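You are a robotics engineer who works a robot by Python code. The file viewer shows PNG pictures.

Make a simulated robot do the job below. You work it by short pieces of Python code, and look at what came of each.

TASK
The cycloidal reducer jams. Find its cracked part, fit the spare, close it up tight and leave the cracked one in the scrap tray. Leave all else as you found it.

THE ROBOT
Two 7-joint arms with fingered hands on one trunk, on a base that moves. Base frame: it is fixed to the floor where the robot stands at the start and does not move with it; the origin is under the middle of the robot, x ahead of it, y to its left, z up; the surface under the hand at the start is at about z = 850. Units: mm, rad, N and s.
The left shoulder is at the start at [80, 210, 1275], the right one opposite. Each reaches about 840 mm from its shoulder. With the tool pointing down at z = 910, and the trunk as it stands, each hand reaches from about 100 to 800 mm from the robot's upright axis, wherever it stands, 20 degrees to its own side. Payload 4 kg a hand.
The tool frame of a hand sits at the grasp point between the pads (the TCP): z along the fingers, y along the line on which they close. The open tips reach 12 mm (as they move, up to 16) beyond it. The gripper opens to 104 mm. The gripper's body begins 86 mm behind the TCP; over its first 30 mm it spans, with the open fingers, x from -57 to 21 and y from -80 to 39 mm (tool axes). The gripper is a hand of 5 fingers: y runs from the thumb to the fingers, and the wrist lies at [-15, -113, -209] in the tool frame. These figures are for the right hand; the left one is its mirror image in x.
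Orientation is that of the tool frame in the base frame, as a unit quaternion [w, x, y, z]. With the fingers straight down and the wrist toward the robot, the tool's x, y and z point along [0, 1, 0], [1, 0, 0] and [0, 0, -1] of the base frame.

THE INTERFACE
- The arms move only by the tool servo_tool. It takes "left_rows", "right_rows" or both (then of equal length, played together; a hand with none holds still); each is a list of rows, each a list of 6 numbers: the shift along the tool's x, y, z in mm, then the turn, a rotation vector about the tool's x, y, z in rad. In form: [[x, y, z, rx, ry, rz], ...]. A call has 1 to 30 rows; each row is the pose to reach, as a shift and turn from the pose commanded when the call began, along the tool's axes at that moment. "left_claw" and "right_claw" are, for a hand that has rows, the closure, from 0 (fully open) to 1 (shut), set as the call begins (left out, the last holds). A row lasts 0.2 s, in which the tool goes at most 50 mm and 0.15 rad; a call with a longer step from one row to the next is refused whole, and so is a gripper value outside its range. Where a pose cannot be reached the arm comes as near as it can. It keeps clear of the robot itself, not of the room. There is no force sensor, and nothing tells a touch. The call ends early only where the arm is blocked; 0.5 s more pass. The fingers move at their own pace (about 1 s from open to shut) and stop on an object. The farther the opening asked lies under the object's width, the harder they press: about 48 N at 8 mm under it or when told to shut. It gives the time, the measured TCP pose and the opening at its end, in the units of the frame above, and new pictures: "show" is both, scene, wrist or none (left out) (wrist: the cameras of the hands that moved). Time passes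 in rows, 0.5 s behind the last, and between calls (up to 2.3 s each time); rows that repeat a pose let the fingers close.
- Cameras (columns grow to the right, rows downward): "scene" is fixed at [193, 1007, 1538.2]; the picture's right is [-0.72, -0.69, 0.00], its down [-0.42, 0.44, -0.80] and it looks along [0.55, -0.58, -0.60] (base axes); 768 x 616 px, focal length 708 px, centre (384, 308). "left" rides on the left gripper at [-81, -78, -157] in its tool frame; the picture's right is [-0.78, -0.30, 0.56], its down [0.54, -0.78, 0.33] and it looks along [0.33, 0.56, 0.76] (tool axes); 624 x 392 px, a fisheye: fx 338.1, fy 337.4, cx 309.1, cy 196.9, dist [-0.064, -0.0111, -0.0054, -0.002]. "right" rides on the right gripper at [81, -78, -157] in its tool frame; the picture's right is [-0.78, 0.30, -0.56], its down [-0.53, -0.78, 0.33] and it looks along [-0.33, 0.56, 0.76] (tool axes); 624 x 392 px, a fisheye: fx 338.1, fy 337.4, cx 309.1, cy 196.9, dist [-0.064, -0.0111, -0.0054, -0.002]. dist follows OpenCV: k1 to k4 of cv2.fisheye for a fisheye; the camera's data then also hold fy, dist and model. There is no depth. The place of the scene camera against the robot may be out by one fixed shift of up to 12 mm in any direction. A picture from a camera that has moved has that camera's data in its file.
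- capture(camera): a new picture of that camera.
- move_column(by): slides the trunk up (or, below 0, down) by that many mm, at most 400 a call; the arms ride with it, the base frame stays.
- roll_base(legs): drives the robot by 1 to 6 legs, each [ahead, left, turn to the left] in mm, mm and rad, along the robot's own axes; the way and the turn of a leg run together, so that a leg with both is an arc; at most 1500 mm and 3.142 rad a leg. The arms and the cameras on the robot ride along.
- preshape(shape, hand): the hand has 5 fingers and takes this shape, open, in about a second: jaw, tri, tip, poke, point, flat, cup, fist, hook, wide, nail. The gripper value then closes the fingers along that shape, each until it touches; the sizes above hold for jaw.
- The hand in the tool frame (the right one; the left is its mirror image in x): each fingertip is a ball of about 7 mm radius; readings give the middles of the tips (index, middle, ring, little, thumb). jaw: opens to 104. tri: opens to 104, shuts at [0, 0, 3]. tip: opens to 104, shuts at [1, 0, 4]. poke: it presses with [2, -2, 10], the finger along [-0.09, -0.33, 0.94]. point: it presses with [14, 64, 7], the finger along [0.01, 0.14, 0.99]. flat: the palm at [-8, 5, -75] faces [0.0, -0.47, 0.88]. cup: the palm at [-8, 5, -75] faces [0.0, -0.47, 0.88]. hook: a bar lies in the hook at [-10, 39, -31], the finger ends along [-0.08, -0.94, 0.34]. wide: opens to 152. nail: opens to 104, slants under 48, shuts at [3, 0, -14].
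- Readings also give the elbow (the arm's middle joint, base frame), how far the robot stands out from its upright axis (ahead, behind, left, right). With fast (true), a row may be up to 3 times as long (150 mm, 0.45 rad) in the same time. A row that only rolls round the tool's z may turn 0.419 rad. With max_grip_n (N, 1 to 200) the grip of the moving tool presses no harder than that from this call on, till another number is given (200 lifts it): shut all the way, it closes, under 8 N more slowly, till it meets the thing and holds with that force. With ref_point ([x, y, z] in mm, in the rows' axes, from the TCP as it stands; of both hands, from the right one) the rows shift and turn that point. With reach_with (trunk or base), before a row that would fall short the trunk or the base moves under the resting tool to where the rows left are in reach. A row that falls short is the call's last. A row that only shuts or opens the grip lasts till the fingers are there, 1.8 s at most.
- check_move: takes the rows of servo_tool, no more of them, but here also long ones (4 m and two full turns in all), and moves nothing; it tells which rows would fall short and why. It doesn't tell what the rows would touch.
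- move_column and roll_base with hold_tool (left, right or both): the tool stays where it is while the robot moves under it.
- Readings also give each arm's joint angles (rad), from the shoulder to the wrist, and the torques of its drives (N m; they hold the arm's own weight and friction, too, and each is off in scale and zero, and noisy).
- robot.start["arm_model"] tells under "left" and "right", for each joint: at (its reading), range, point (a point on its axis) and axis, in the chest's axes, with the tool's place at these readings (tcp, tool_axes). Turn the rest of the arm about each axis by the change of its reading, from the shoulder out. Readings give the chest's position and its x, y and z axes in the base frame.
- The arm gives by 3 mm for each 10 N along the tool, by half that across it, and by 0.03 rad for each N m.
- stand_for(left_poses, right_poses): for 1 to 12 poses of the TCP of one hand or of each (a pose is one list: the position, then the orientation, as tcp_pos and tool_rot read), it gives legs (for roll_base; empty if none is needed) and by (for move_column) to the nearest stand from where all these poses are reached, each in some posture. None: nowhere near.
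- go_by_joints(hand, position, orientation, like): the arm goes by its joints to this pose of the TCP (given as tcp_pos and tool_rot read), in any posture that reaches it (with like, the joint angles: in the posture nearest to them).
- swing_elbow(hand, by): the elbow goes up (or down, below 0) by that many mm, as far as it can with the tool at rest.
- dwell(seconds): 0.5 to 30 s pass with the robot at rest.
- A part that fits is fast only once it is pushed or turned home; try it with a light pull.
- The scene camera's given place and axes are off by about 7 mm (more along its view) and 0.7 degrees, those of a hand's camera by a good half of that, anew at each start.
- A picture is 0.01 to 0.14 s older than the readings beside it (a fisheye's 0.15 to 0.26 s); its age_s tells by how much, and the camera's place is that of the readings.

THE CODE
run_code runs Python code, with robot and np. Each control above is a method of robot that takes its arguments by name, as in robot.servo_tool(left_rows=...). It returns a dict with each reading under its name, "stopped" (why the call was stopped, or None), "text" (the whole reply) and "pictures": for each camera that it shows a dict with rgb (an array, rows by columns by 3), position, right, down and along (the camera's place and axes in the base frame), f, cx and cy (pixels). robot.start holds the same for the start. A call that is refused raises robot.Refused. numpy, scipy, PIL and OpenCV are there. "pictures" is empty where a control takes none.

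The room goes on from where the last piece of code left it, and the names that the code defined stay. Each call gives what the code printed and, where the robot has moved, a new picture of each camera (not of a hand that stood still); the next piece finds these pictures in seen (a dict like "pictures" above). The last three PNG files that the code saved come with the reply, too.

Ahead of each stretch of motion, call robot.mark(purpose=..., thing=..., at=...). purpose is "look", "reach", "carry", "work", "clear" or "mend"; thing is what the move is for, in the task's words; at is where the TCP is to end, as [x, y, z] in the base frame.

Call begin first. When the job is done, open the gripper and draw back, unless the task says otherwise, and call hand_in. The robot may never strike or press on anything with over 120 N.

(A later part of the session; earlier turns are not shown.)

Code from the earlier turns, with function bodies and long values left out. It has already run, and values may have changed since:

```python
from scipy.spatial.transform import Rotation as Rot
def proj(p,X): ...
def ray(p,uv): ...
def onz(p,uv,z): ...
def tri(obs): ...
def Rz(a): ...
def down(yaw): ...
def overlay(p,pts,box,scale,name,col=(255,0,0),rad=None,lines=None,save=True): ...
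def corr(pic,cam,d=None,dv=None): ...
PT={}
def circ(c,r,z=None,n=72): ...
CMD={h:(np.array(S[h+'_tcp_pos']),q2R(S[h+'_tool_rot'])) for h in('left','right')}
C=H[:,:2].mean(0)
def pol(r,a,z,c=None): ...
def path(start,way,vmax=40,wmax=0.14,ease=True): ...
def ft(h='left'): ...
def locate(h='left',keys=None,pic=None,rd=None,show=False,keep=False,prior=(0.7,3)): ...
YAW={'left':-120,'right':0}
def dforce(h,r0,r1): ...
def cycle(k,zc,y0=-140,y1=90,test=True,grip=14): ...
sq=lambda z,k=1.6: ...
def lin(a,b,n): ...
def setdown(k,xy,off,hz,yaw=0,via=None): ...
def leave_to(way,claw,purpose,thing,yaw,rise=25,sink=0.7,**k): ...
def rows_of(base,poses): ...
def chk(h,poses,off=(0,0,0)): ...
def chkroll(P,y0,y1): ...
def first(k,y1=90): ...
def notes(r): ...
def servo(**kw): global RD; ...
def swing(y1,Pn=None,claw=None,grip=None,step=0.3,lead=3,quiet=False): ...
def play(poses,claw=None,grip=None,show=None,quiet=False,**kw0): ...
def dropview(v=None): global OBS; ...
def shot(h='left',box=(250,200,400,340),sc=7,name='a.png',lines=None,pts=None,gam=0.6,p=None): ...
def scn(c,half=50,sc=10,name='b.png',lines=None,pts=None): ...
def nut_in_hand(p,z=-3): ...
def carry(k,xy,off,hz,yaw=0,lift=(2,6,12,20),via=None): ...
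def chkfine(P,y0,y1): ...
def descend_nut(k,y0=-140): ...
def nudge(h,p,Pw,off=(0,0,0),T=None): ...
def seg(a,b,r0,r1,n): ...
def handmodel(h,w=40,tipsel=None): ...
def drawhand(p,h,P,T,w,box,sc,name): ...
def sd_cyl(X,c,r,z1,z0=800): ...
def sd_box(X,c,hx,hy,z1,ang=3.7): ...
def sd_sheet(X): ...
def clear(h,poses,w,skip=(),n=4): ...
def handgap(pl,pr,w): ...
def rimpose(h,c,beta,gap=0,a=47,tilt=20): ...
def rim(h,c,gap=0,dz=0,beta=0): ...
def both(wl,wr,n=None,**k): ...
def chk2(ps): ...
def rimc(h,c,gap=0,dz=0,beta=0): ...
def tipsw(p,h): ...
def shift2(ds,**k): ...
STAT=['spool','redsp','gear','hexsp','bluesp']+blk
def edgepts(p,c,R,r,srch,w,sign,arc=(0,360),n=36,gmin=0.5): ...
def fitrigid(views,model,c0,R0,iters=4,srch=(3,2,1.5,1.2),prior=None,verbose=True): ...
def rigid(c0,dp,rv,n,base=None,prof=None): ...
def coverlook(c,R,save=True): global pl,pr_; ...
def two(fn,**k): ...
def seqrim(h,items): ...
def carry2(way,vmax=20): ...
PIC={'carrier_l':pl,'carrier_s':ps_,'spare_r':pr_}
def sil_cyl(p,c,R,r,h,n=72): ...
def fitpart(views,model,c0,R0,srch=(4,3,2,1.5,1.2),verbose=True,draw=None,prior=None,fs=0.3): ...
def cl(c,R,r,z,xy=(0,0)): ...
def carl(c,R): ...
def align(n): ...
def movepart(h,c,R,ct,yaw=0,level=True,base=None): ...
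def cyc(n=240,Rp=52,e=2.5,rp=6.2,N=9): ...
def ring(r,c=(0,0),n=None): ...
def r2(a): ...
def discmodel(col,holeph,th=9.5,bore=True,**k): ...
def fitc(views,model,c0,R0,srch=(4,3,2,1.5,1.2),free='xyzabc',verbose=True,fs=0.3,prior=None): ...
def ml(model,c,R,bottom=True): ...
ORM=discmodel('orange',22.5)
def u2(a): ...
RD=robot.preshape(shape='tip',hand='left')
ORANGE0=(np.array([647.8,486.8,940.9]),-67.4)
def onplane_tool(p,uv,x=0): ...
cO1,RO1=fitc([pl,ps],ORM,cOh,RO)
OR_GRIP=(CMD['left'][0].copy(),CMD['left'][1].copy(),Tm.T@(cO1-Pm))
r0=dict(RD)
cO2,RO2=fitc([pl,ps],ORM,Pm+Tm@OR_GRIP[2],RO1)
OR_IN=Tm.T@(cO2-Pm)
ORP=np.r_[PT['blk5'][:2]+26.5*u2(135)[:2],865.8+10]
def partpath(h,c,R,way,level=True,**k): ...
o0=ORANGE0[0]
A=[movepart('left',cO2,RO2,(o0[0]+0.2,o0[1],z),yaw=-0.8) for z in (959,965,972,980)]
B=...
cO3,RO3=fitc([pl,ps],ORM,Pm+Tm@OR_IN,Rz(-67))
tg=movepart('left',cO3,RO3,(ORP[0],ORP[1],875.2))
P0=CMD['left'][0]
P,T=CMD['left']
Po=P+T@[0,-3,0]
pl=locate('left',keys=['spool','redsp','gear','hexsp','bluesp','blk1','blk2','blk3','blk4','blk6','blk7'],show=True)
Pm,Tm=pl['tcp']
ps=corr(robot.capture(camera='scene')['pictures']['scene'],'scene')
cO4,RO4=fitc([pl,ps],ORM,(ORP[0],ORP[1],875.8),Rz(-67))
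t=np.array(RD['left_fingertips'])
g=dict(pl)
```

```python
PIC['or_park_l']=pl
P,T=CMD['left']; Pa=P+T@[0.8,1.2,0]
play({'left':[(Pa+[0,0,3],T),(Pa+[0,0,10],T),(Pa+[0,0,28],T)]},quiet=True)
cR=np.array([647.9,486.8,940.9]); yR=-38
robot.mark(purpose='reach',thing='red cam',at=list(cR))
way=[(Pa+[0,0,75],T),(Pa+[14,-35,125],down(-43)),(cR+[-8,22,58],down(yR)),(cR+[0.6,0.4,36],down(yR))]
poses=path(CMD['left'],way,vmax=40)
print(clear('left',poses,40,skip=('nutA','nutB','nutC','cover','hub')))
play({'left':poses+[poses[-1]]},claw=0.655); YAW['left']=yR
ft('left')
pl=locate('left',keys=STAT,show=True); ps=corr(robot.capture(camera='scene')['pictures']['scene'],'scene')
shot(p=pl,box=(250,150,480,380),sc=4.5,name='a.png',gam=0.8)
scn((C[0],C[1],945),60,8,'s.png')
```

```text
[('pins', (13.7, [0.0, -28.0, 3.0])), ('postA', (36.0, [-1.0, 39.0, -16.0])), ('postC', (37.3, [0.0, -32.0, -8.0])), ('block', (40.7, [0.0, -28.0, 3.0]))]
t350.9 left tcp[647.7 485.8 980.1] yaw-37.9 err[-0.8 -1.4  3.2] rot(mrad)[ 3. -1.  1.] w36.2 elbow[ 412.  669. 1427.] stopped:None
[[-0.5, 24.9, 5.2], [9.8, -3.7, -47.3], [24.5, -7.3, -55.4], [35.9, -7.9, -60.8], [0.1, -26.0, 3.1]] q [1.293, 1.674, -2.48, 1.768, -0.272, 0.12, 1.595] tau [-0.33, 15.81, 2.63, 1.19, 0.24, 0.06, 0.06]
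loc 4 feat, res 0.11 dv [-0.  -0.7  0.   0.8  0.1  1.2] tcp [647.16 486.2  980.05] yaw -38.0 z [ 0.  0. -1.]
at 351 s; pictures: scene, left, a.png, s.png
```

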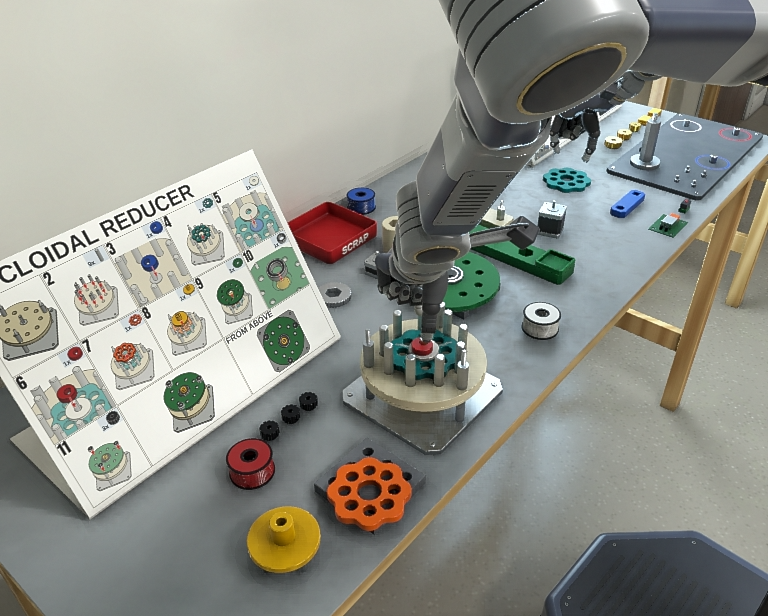

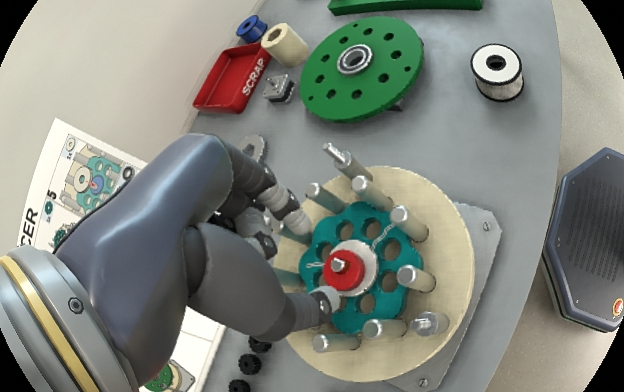

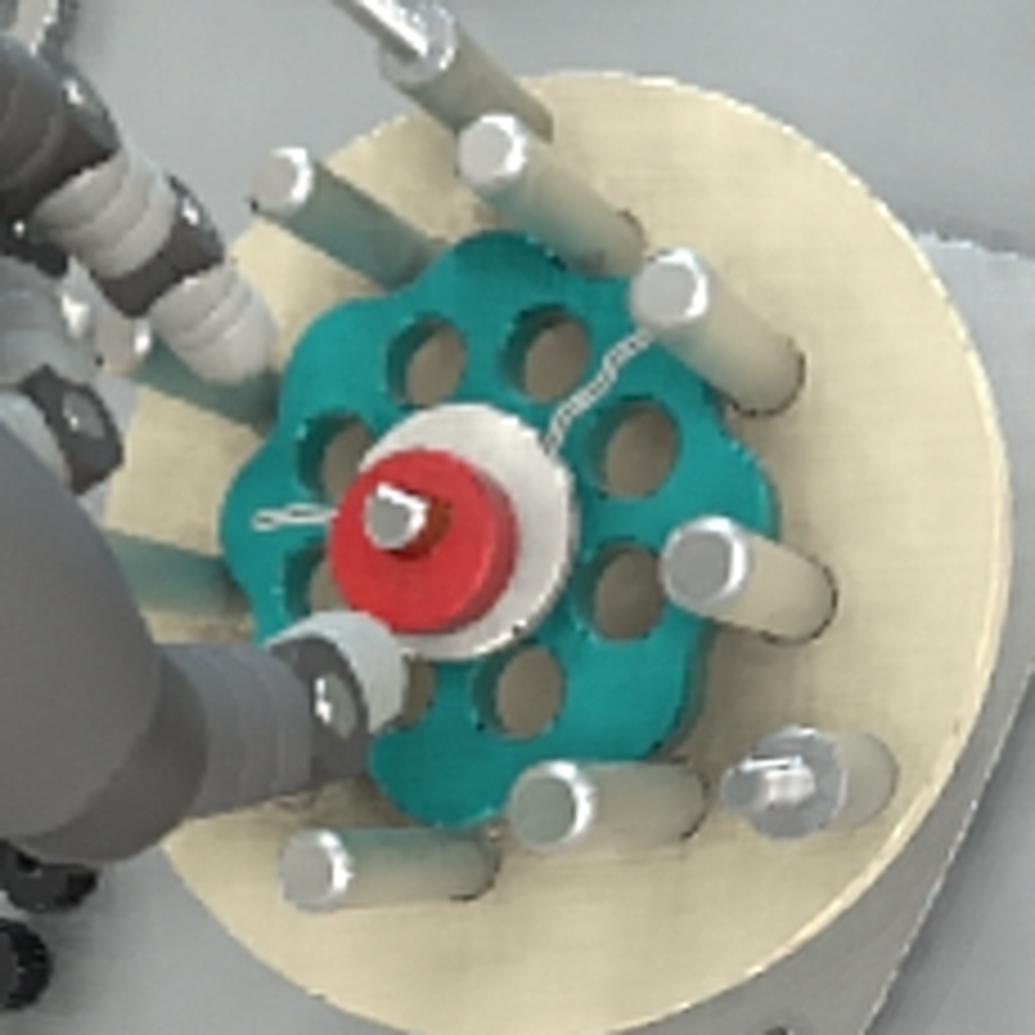

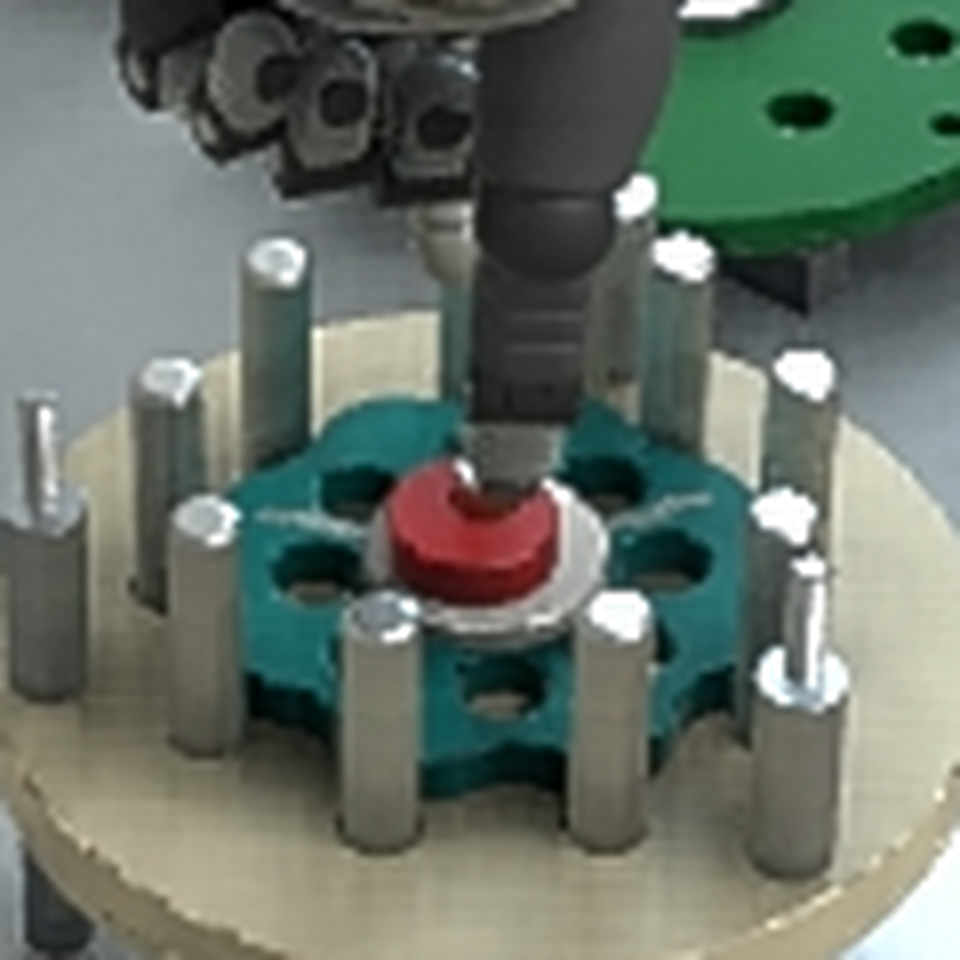

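```python
PIC['cam_l']=pl; PIC['cam_s']=ps
TEM=discmodel('teal',0,th=9)
for m in TEM[1:]: m['w']=(-1,0.7,0.7); m['sign']=1
cT,RT=fitc([pl,ps],TEM,(C[0]+0.5,C[1]-2.4,927),Rz(-43.5),free='xyzc')
print('ecc',cT[:2]-C[:2],np.hypot(*(cT[:2]-C[:2])),np.degrees(np.arctan2(*(cT[:2]-C[:2])[::-1])))
def cylm(r,h,w,sign=-1,c=(0,0),z=0,**k):
    X,U=ring(r,c,n=60); return dict(X=X,U=U,z=z,h=h,w=w,sign=sign,gmin=k.pop('gmin',0.8),**k)
for r in (13.6,14.0,14.4):
  for h in (8,9,10):
    print(r,h,end=' '); fitc([pl,ps],[cylm(r,h,(1,-1,0))],cR,np.eye(3),free='xyz')
for r in (19,20,21):
  for h in (3,4,5):
    print(r,h,end=' '); fitc([pl,ps],[cylm(r,h,(0.7,0,0.3))],(C[0],C[1],931),np.eye(3),free='xyz')
overlay(pl,None,(310,228,390,308),12,'a.png');
cOP,ROP=fitc([ps,PIC['or_park_l']],ORM,cO4,RO4,free='xyzc'); fitc([ps],ORM,(cO4[0],cO4[1],874.8),RO4,free='xyc');
```

```text
part [649.29 481.65 924.29] yaw -44.28 tilt [0. 0.] res 0.13 n 545
ecc [ 1.08 -2.77] 2.974931047376385 -68.77432224563705
13.6 8 part [648.26 487.04 941.14] yaw 0.00 tilt [0. 0.] res 0.09 n 107
13.6 9 part [648.02 487.02 941.73] yaw 0.00 tilt [0. 0.] res 0.08 n 107
13.6 10 part [648.17 486.92 942.06] yaw 0.00 tilt [0. 0.] res 0.11 n 108
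14.0 8 part [648.1  487.04 941.15] yaw 0.00 tilt [0. 0.] res 0.10 n 109
14.0 9 part [648.36 486.73 941.49] yaw 0.00 tilt [0. 0.] res 0.16 n 108
14.0 10 part [648.52 486.38 942.01] yaw 0.00 tilt [0. 0.] res 0.17 n 109
14.4 8 part [648.58 486.36 940.82] yaw 0.00 tilt [0. 0.] res 0.18 n 109
14.4 9 part [648.68 486.04 941.31] yaw 0.00 tilt [0. 0.] res 0.19 n 108
14.4 10 part [648.9  485.67 941.81] yaw 0.00 tilt [0. 0.] res 0.17 n 102
19 3 part [648.05 483.8  933.07] yaw 0.00 tilt [0. 0.] res 0.26 n 104
19 4 part [647.67 484.18 934.28] yaw 0.00 tilt [0. 0.] res 0.26 n 108
19 5 part [647.2  484.52 935.55] yaw 0.00 tilt [0. 0.] res 0.26 n 108
20 3 part [648.03 484.24 933.59] yaw 0.00 tilt [0. 0.] res 0.26 n 105
20 4 part [648.11 484.21 934.22] yaw 0.00 tilt [0. 0.] res 0.24 n 104
20 5 part [648.9  484.25 932.42] yaw 0.00 tilt [0. 0.] res 0.18 n 97
21 3 part [650.05 483.95 930.67] yaw 0.00 tilt [0. 0.] res 0.21 n 87
21 4 part [650.36 483.81 930.62] yaw 0.00 tilt [0. 0.] res 0.15 n 80
21 5 part [650.86 484.13 931.06] yaw 0.00 tilt [0. 0.] res 0.18 n 76
part [570.72 663.85 876.54] yaw -67.23 tilt [ 0.15 -0.53] res 0.20 n 736
part [572.21 662.43 874.8 ] yaw -67.10 tilt [ 0.15 -0.53] res 0.06 n 435
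at 351 s; pictures: a.png
```

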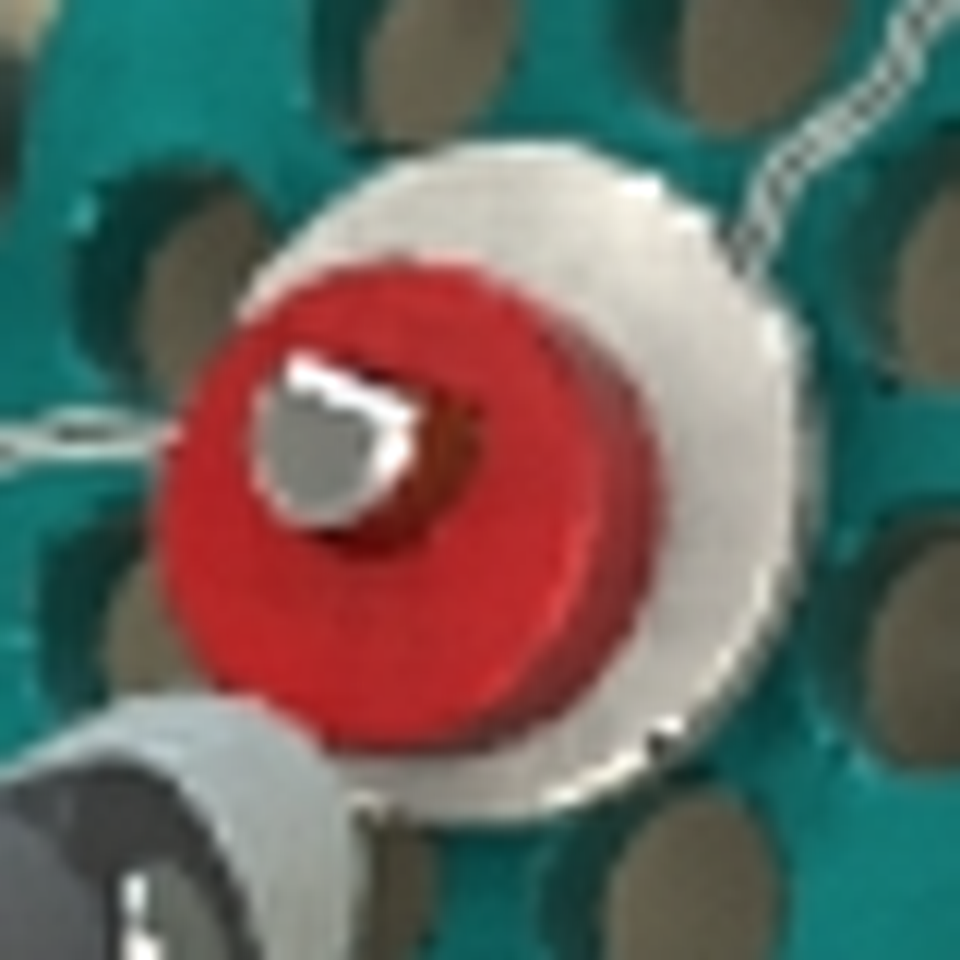

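```python
def discsil(w,holeph,th=9,bore=False):
    X,U=cyc(); M=[dict(X=X,U=U,z=0,h=th,w=w,sign=-1,gmin=0.7)]
    for j in range(8):
        a=np.radians(holeph+45*j); X,U=ring(7.55,(28.5*np.cos(a),28.5*np.sin(a)))
        M.append(dict(X=X,U=-U,z=0,h=th,w=w,sign=-1,gmin=0.7))
    if bore:
        X,U=ring(14.3); M.append(dict(X=X,U=-U,z=0,h=th,w=w,sign=-1,gmin=0.7))
    return M
for th in (8,9,10):
    TEM=discsil((-1,0.5,0.5),0,th); print(th,end=' '); cT,RT=fitc([pl,ps],TEM,(C[0]+0.9,C[1]-2.4,926),Rz(-44),free='xyzc')
TEM=discsil((-1,0.5,0.5),0,9); cT,RT=fitc([pl,ps],TEM,(C[0]+0.9,C[1]-2.4,926),Rz(-44),free='xyzc')
L=ml(TEM,cT,RT)
sp=[circ((C[0],C[1],932),20),circ((C[0],C[1],927),20)]
cm=[circ((648.1,487,941.2),13.9),circ((648.1,487,932.2),13.9)]
overlay(pl,None,(290,190,430,345),6.5,'a.png',lines=L[:2]+L[2::2]+sp+cm,col=(255,0,255))
u,v=proj(ps,(C[0],C[1],932))[0].astype(int); overlay(ps,None,(u-40,v-33,u+40,v+33),13,'s.png',lines=L[:2]+L[2::2]+sp+cm,col=(255,0,255));
overlay(ps,None,(u-25,v-20,u+25,v+20),20,'b.png');
```

```text
8 part [649.41 481.76 924.11] yaw -44.28 tilt [0. 0.] res 0.12 n 495
9 part [649.74 481.77 923.88] yaw -44.33 tilt [0. 0.] res 0.16 n 479
10 part [649.82 481.76 923.79] yaw -44.36 tilt [0. 0.] res 0.17 n 473
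part [649.74 481.77 923.88] yaw -44.33 tilt [0. 0.] res 0.16 n 479
at 351 s; pictures: a.png, s.png, b.png
```

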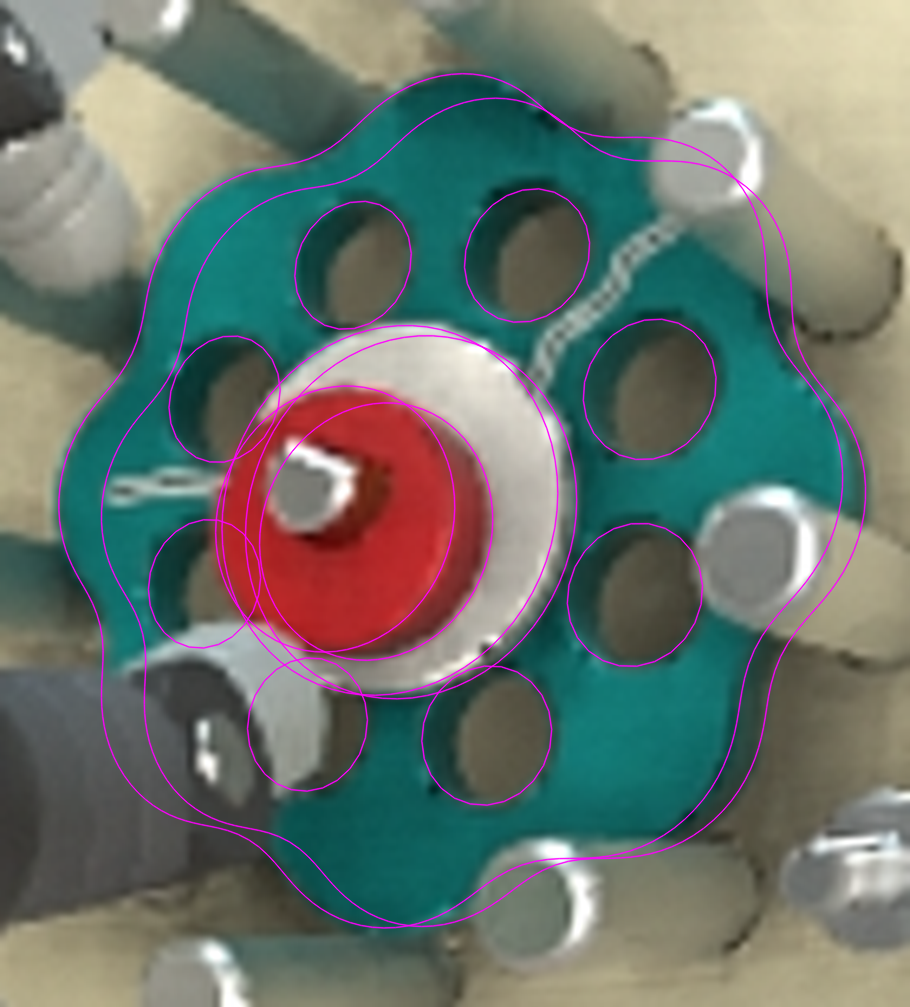

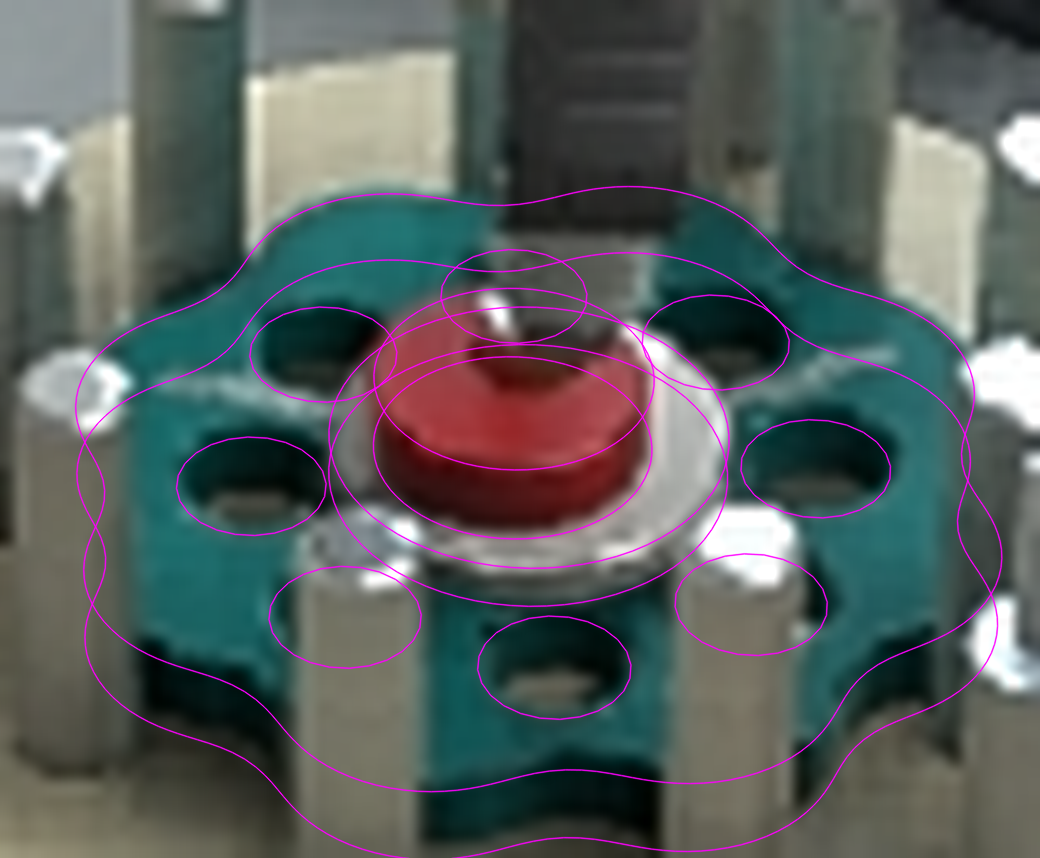

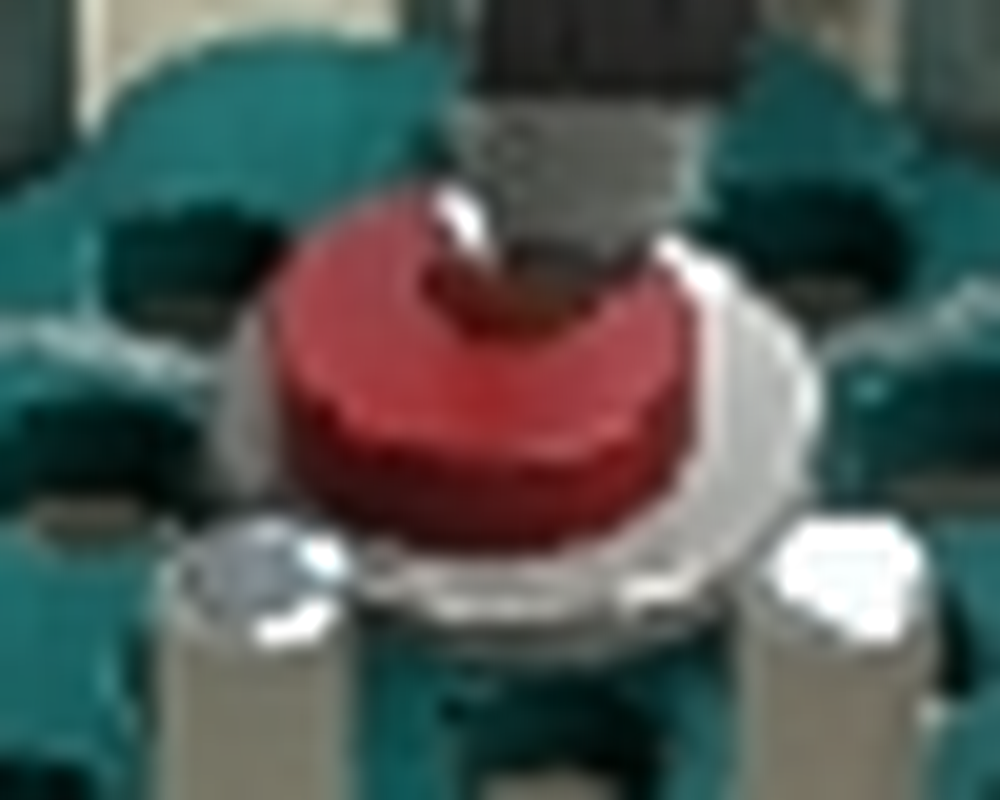

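```python
f=lambda pts,x: onplane_tool(pl,np.array(pts)/4.5+[250,150],x).round(1)
print('index line',f([[215,325],[165,265],[105,210],[40,150]],-1))
print('index screws',f([[195,215],[80,95]],-9))
print('thumb line',f([[340,680],[250,720],[170,740]],0)); print('thumb screw',f([[335,700]],-9))
print('middle DIP screw',f([[75,420]],2),'PIP',f([[25,230]],2))
Pm,Tm=pl['tcp']; ps['tcp']=(Pm,Tm); u,v=proj(ps,(C[0],C[1],945))[0].astype(int)
for nm,q in (('mid',(430,203)),('ring',(325,197)),('little',(228,160))):
    d=ray(ps,np.array(q)/8+[u-60,v-60])[0]@Tm; o=Tm.T@(ps['position']-Pm)
    print(nm,[(o+d*((y-o[1])/d[1])).round(0).tolist() for y in (0,10,20,30)])
g=dict(pl); g['rgb']=(255*(pl['rgb']/255.)**0.55).astype(np.uint8)
overlay(g,None,(200,140,350,340),5,'a.png');
g=dict(ps); g['rgb']=(255*(ps['rgb']/255.)**0.5).astype(np.uint8)
overlay(g,None,(u-60,v-85,u+30,v+5),11,'s.png');
# shaft flat
sh=tri([(pl,np.array([335,440])/12+[310,228]),(PIC['orange_s'],proj(PIC['orange_s'],(C[0],C[1],948))[0])]); print(sh)
e=onz(pl,np.array([[292,352],[420,408]])/12+[310,228],948); print(e,np.degrees(np.arctan2(*(e[1]-e[0])[1::-1])))
```

```text
index line [[ -1.   24.3  -1. ]
 [ -1.   31.3  -8.9]
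 [ -1.   36.  -19.5]
 [ -1.   41.  -30.5]]
index screws [[ -9.   33.  -11.7]
 [ -9.   44.  -30.7]]
thumb line [[  0.  -26.7   1.2]
 [  0.  -33.6 -21.2]
 [  0.  -36.9 -36.5]]
thumb screw [[ -9.  -35.  -18.5]]
middle DIP screw [[  2.    2.2 -33.9]] PIP [[  2.   28.9 -33.7]]
mid [[10.0, 0.0, -25.0], [8.0, 10.0, -17.0], [6.0, 20.0, -10.0], [4.0, 30.0, -2.0]]
ring [[26.0, 0.0, -28.0], [24.0, 10.0, -20.0], [23.0, 20.0, -13.0], [21.0, 30.0, -5.0]]
little [[41.0, 0.0, -37.0], [40.0, 10.0, -29.0], [38.0, 20.0, -22.0], [37.0, 30.0, -14.0]]
(array([648.04, 484.45, 947.97]), [array([-0.2, -0.1]), array([0.1, 0.1])])
[[652.74 481.21 948.  ]
 [643.93 480.81 948.  ]] -177.3902178205768
at 351 s; pictures: a.png, s.png
```

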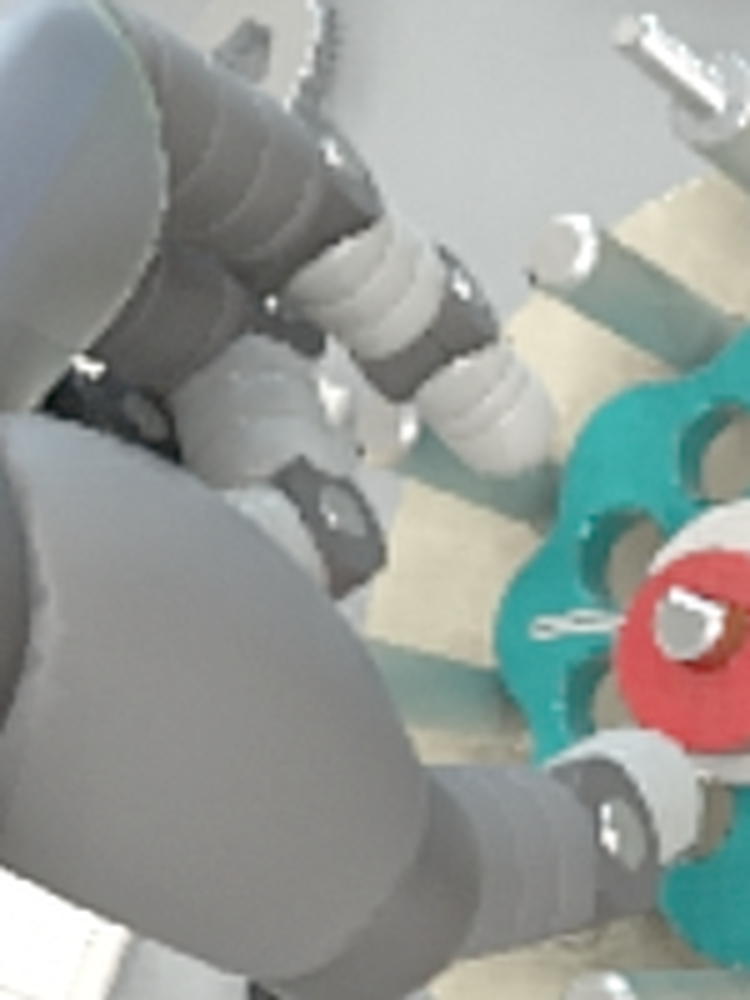

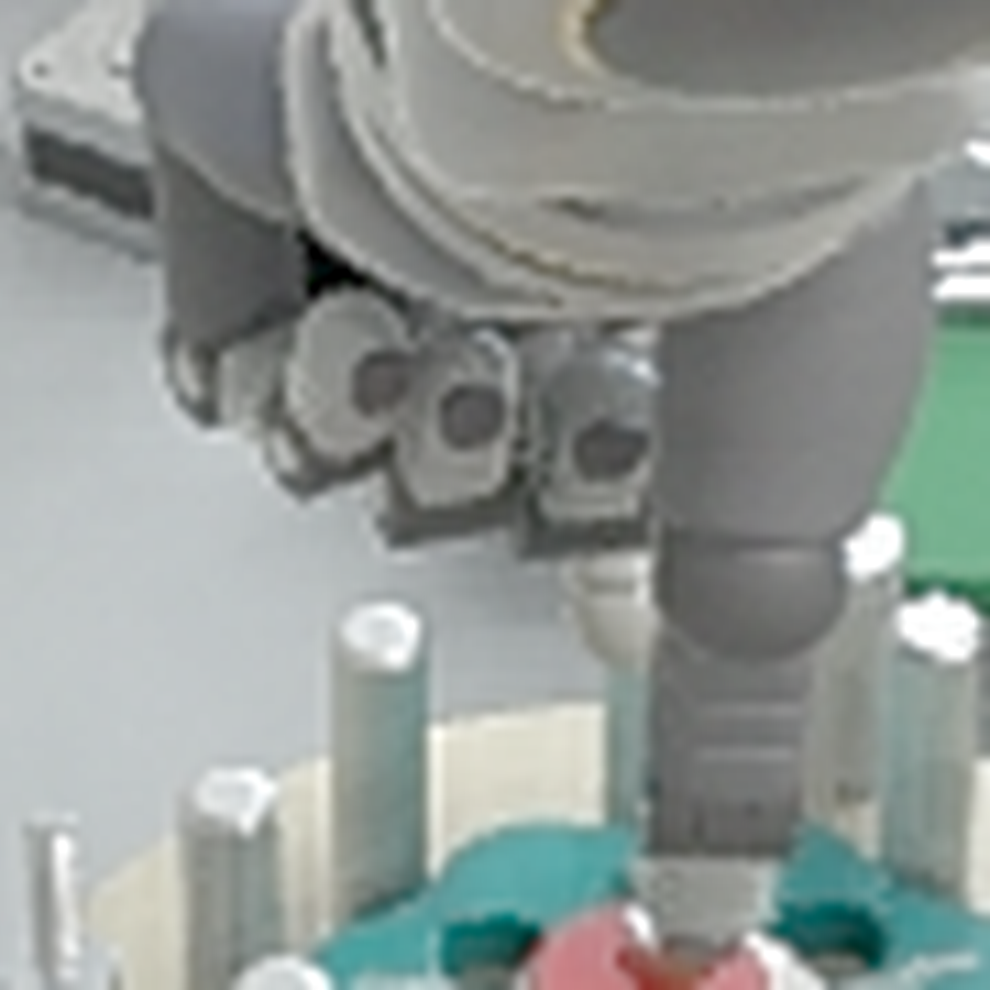

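```python
CAMM=[cylm(13.9,8.3,(1,-1,0))]
cRh,_=fitc([pl],CAMM,(648.1,487,941.3),np.eye(3),free='xy')
TEAL0=(cT.copy(),-44.3)
def pitched(yaw,a): return down(yaw)@Rot.from_rotvec([np.radians(a),0,0]).as_matrix()
Tg=pitched(-46,-2.5); print('thumb/index dz',(Tg@[0,-21,3])[2],(Tg@[0,21,4.8])[2])
MID=np.array([-0.1,0,3.9])
tg=nudge('left',pl,np.r_[cRh[:2],940.6],off=MID,T=Tg); print(tg[0])
poses=path(CMD['left'],[(tg[0]+[0,0,18],tg[1]),tg],vmax=14)
play({'left':poses+[tg]})
ft('left')
pl=locate('left',keys=STAT,show=True); Pm,Tm=pl['tcp']; ps=corr(robot.capture(camera='scene')['pictures']['scene'],'scene')
cRh,_=fitc([pl],CAMM,(648.1,487,941.3),np.eye(3),free='xy')
t=np.array(RD['left_fingertips']); print('cam top centre in tool',Tm.T@(cRh-Pm),'tips z',(Pm+t[[0,4]]@Tm.T)[:,2])
g=dict(pl); g['rgb']=(255*(pl['rgb']/255.)**0.8).astype(np.uint8)
overlay(g,[Pm+Tm@t[0],Pm+Tm@t[4]],(255,190,385,330),7,'a.png',rad=7,lines=ml(CAMM,cRh,np.eye(3)),col=(0,255,0))
scn((C[0],C[1],940),40,11,'s.png');
```

```text
part [647.98 487.11 941.3 ] yaw 0.00 tilt [0. 0.] res 0.09 n 62
thumb/index dz -3.9131517994176295 -3.8794243289208614
[649.27 488.3  941.34]
t352.2 left tcp[648.5 488.4 943.5] yaw-45.9 err[-0.77  0.1   2.16] rot(mrad)[3. 2. 1.] w36.2 elbow[ 397.  675. 1377.] stopped:None
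[[-0.5, 24.9, 5.2], [9.8, -3.7, -47.3], [24.5, -7.3, -55.4], [35.9, -7.9, -60.8], [0.1, -26.0, 3.1]] q [1.337, 1.504, -2.449, 1.602, -0.351, 0.284, 1.44] tau [0.04, 16.08, 2.78, 1.66, 0.4, 0.2, 0.06]
loc 3 feat, res 0.11 dv [-0.6 -0.5  0.1  1.5 -0.8  1. ] tcp [647.71 488.37 943.34] yaw -46.0 z [ 0.03 -0.03 -1.  ]
part [648.78 487.35 941.3 ] yaw 0.00 tilt [0. 0.] res 0.09 n 62
cam top centre in tool [0.08 1.4  2.1 ] tips z [939.16 939.18]
at 352 s; pictures: scene, left, a.png, s.png
```

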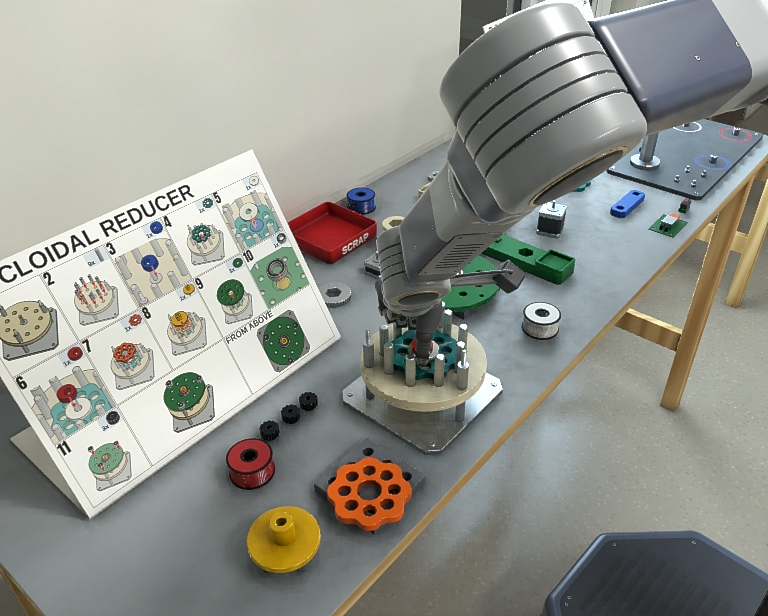

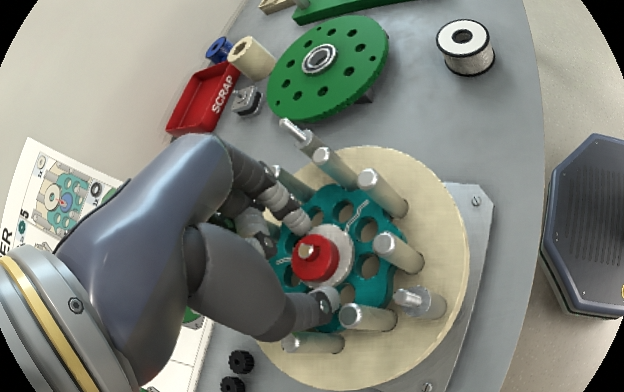

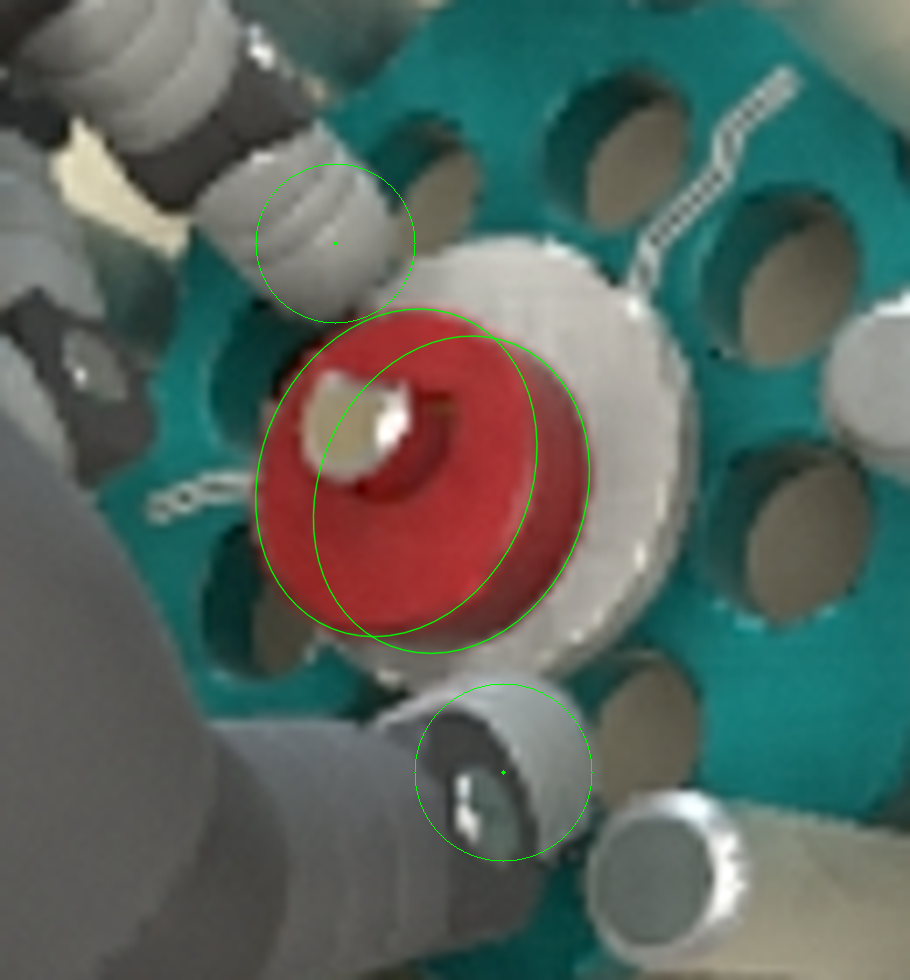

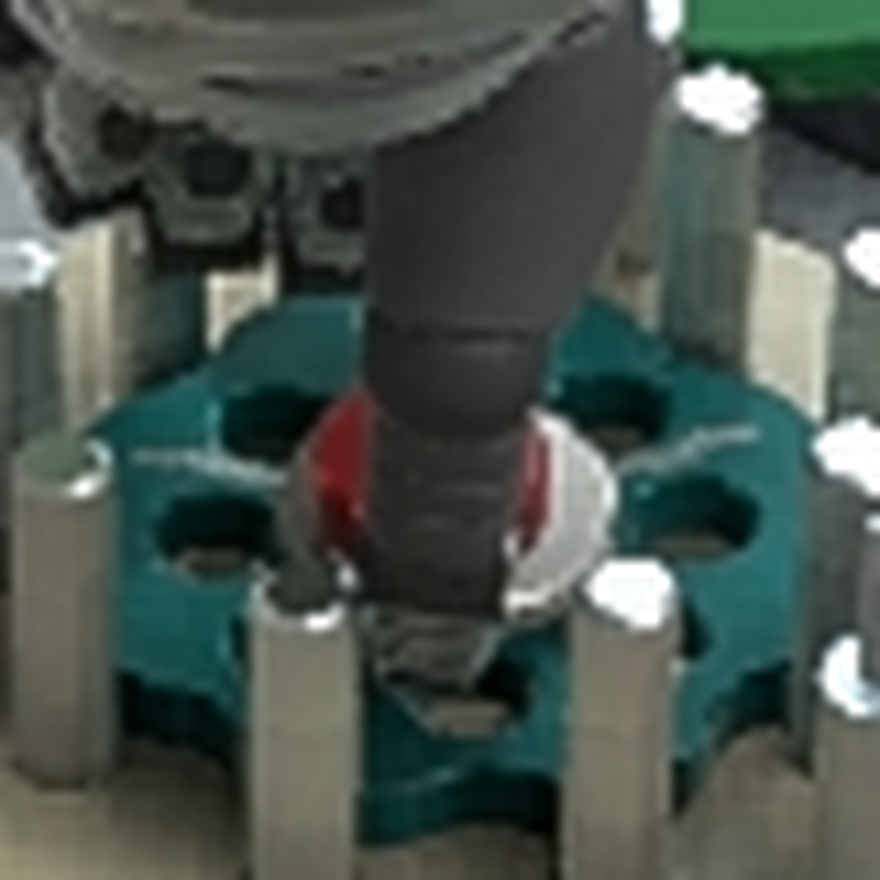

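```python
r0=dict(RD); P,T=CMD['left']; Pn=P+Tm@[0.2,1.6,0]+[0,0,0.2]
play({'left':[(Pn,T)]*5},claw=1.0,grip=6)
print(dforce('left',r0,RD)); ft('left')
pl=locate('left',keys=STAT,show=True); Pm,Tm=pl['tcp']
cRh,_=fitc([pl],CAMM,(648.1,487,941.3),np.eye(3),free='xy')
t=np.array(RD['left_fingertips']); print('cam top centre in tool',Tm.T@(cRh-Pm),'tips z',(Pm+t[[0,4]]@Tm.T)[:,2])
g=dict(pl); g['rgb']=(255*(pl['rgb']/255.)**0.8).astype(np.uint8)
overlay(g,[Pm+Tm@t[0],Pm+Tm@t[4]],(255,190,385,330),7,'a.png',rad=7,lines=ml(CAMM,cRh,np.eye(3)),col=(0,255,0))
scn((C[0],C[1],940),40,11,'s.png');
```

```text
t353.7 left tcp[649.1 488.  942.8] yaw-46.1 err[-1.42  0.71  1.19] rot(mrad)[ 2.  3. -1.] w23.9 elbow[ 399.  676. 1376.] stopped:None
[ 0.48 -0.77 -0.8 ]
[[-1.2, 17.4, 3.5], [9.2, -4.2, -52.6], [24.6, -7.1, -59.7], [36.0, -6.9, -66.0], [0.4, -18.7, 3.4]] q [1.332, 1.506, -2.449, 1.604, -0.349, 0.281, 1.443] tau [-0.46, 15.83, 2.74, 1.81, 0.47, 0.24, 0.07]
loc 3 feat, res 0.08 dv [-0.2 -0.3  0.   0.6 -0.4 -0.6] tcp [648.78 488.09 942.77] yaw -46.0 z [ 0.03 -0.03 -1.  ]
part [648.89 487.25 941.3 ] yaw 0.00 tilt [0. 0.] res 0.11 n 53
cam top centre in tool [-0.5   0.63  1.5 ] tips z [940.   938.61]
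at 354 s; pictures: scene, left, a.png, s.png
```

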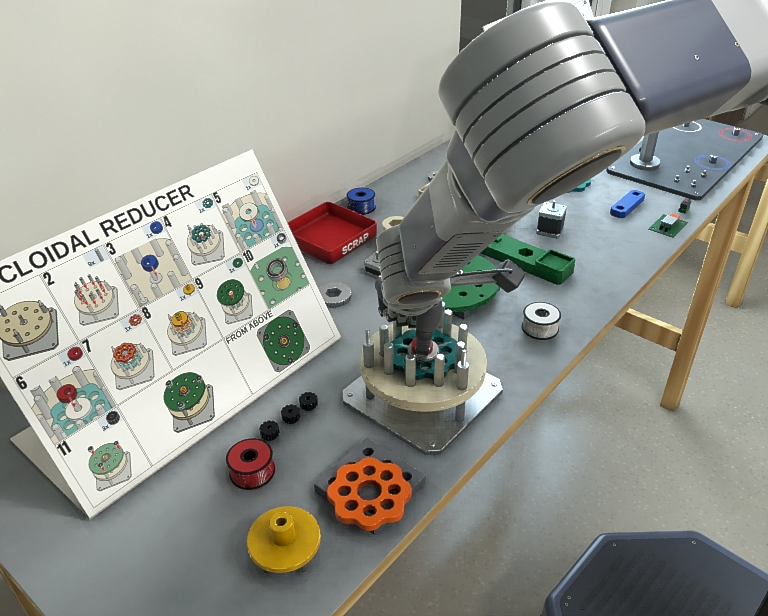

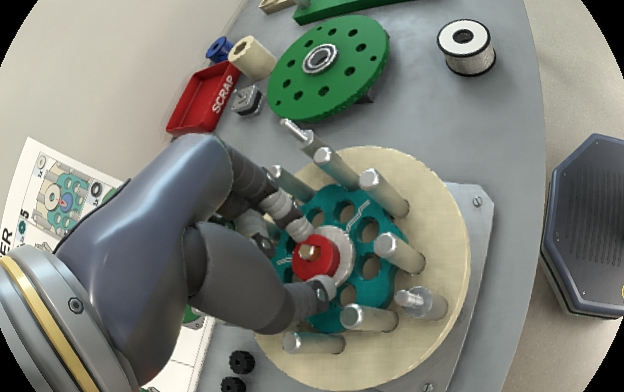

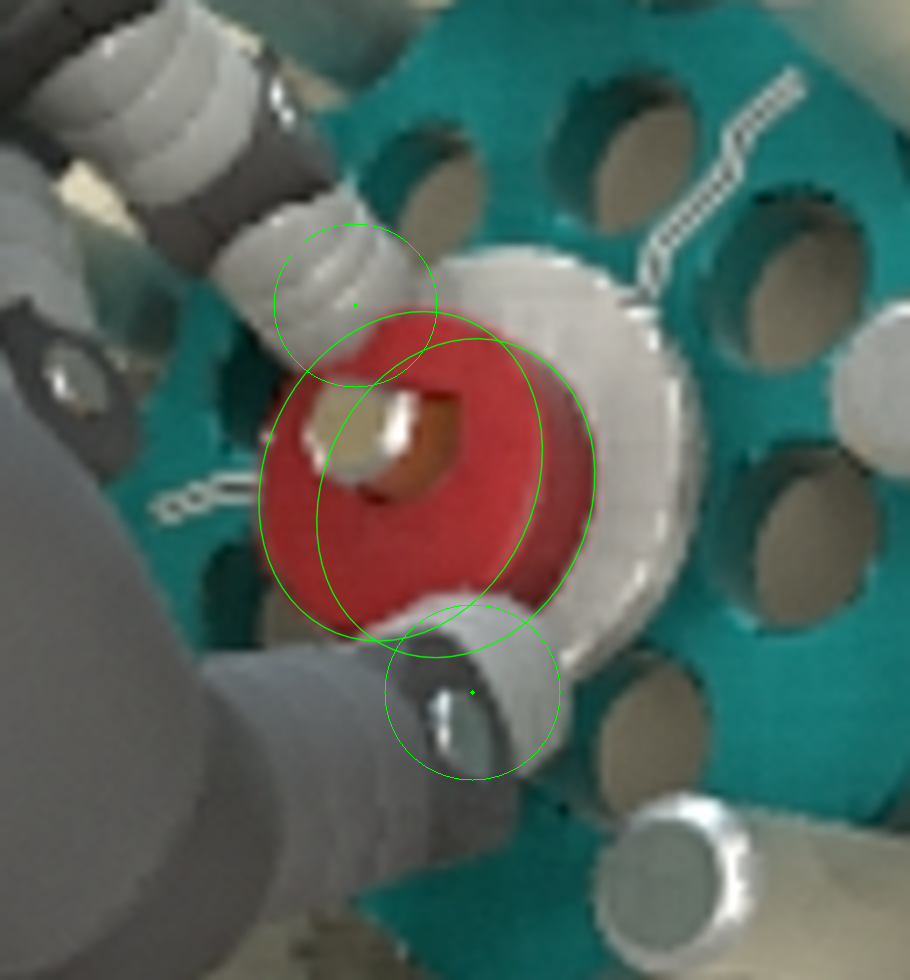

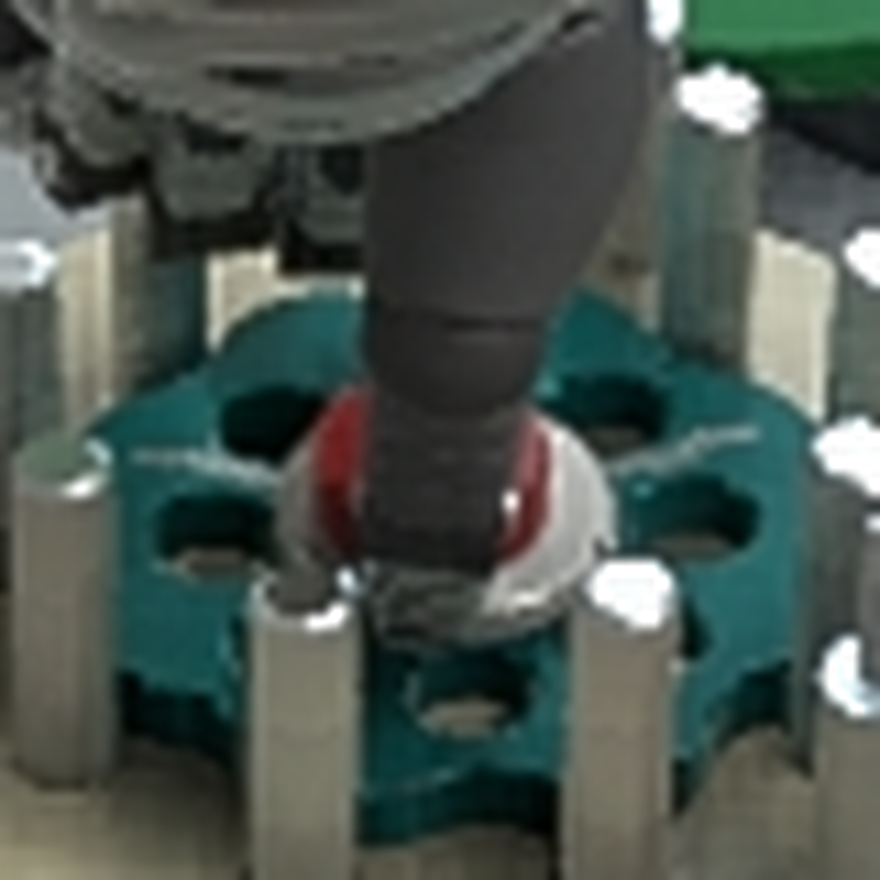

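```python
CAM_IN=Tm.T@(cRh-Pm); CAM_GRIP=(CMD['left'][0].copy(),CMD['left'][1].copy()); PIC['cam_grip_l']=pl
r0=dict(RD); P,T=CMD['left']
robot.mark(purpose='carry',thing='red cam',at=list(pol(72,54,963)))
play({'left':[(P+[-0.2,-0.1,2.5],T),(P+[-0.4,-0.3,6],T),(P+[-0.5,-0.4,10],T),(P+[-0.5,-0.4,10],T)]})
print(dforce('left',r0,RD)); ft('left')
pl=locate('left',keys=STAT,show=True); Pm,Tm=pl['tcp']; ps=corr(robot.capture(camera='scene')['pictures']['scene'],'scene')
c5,R5=fitc([pl],CAMM,Pm+Tm@CAM_IN,np.eye(3),free='xy'); print(Tm.T@(c5-Pm))
g=dict(pl); g['rgb']=(255*(pl['rgb']/255.)**0.8).astype(np.uint8)
overlay(g,None,(255,190,385,330),7,'a.png',lines=ml(CAMM,Pm+Tm@CAM_IN,np.eye(3)),col=(0,255,0))
scn((C[0],C[1],940),40,11,'s.png',lines=ml(CAMM,Pm+Tm@CAM_IN,np.eye(3)));
```

```text
t354.9 left tcp[650.1 488.5 953.5] yaw-45.8 err[0.08 1.61 1.89] rot(mrad)[2. 3. 2.] w23.4 elbow[ 397.  675. 1386.] stopped:None
[ 0.15 -0.37  1.6 ]
[[0.0, 18.9, 2.8], [9.4, -2.0, -58.6], [24.6, -4.7, -65.2], [36.4, -4.6, -70.7], [0.4, -18.7, 3.4]] q [1.333, 1.538, -2.445, 1.63, -0.34, 0.279, 1.456] tau [-0.75, 16.35, 3.0, 2.39, 0.65, 0.23, 0.15]
loc 3 feat, res 0.12 dv [-1.2 -0.9  0.4  2.7 -0.3  4.3] tcp [648.65 488.26 953.08] yaw -46.1 z [ 0.02 -0.03 -1.  ]
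part [648.95 487.78 951.6 ] yaw 0.00 tilt [0. 0.] res 0.09 n 53
[-0.11  0.5   1.5 ]
at 355 s; pictures: scene, left, a.png, s.png
```

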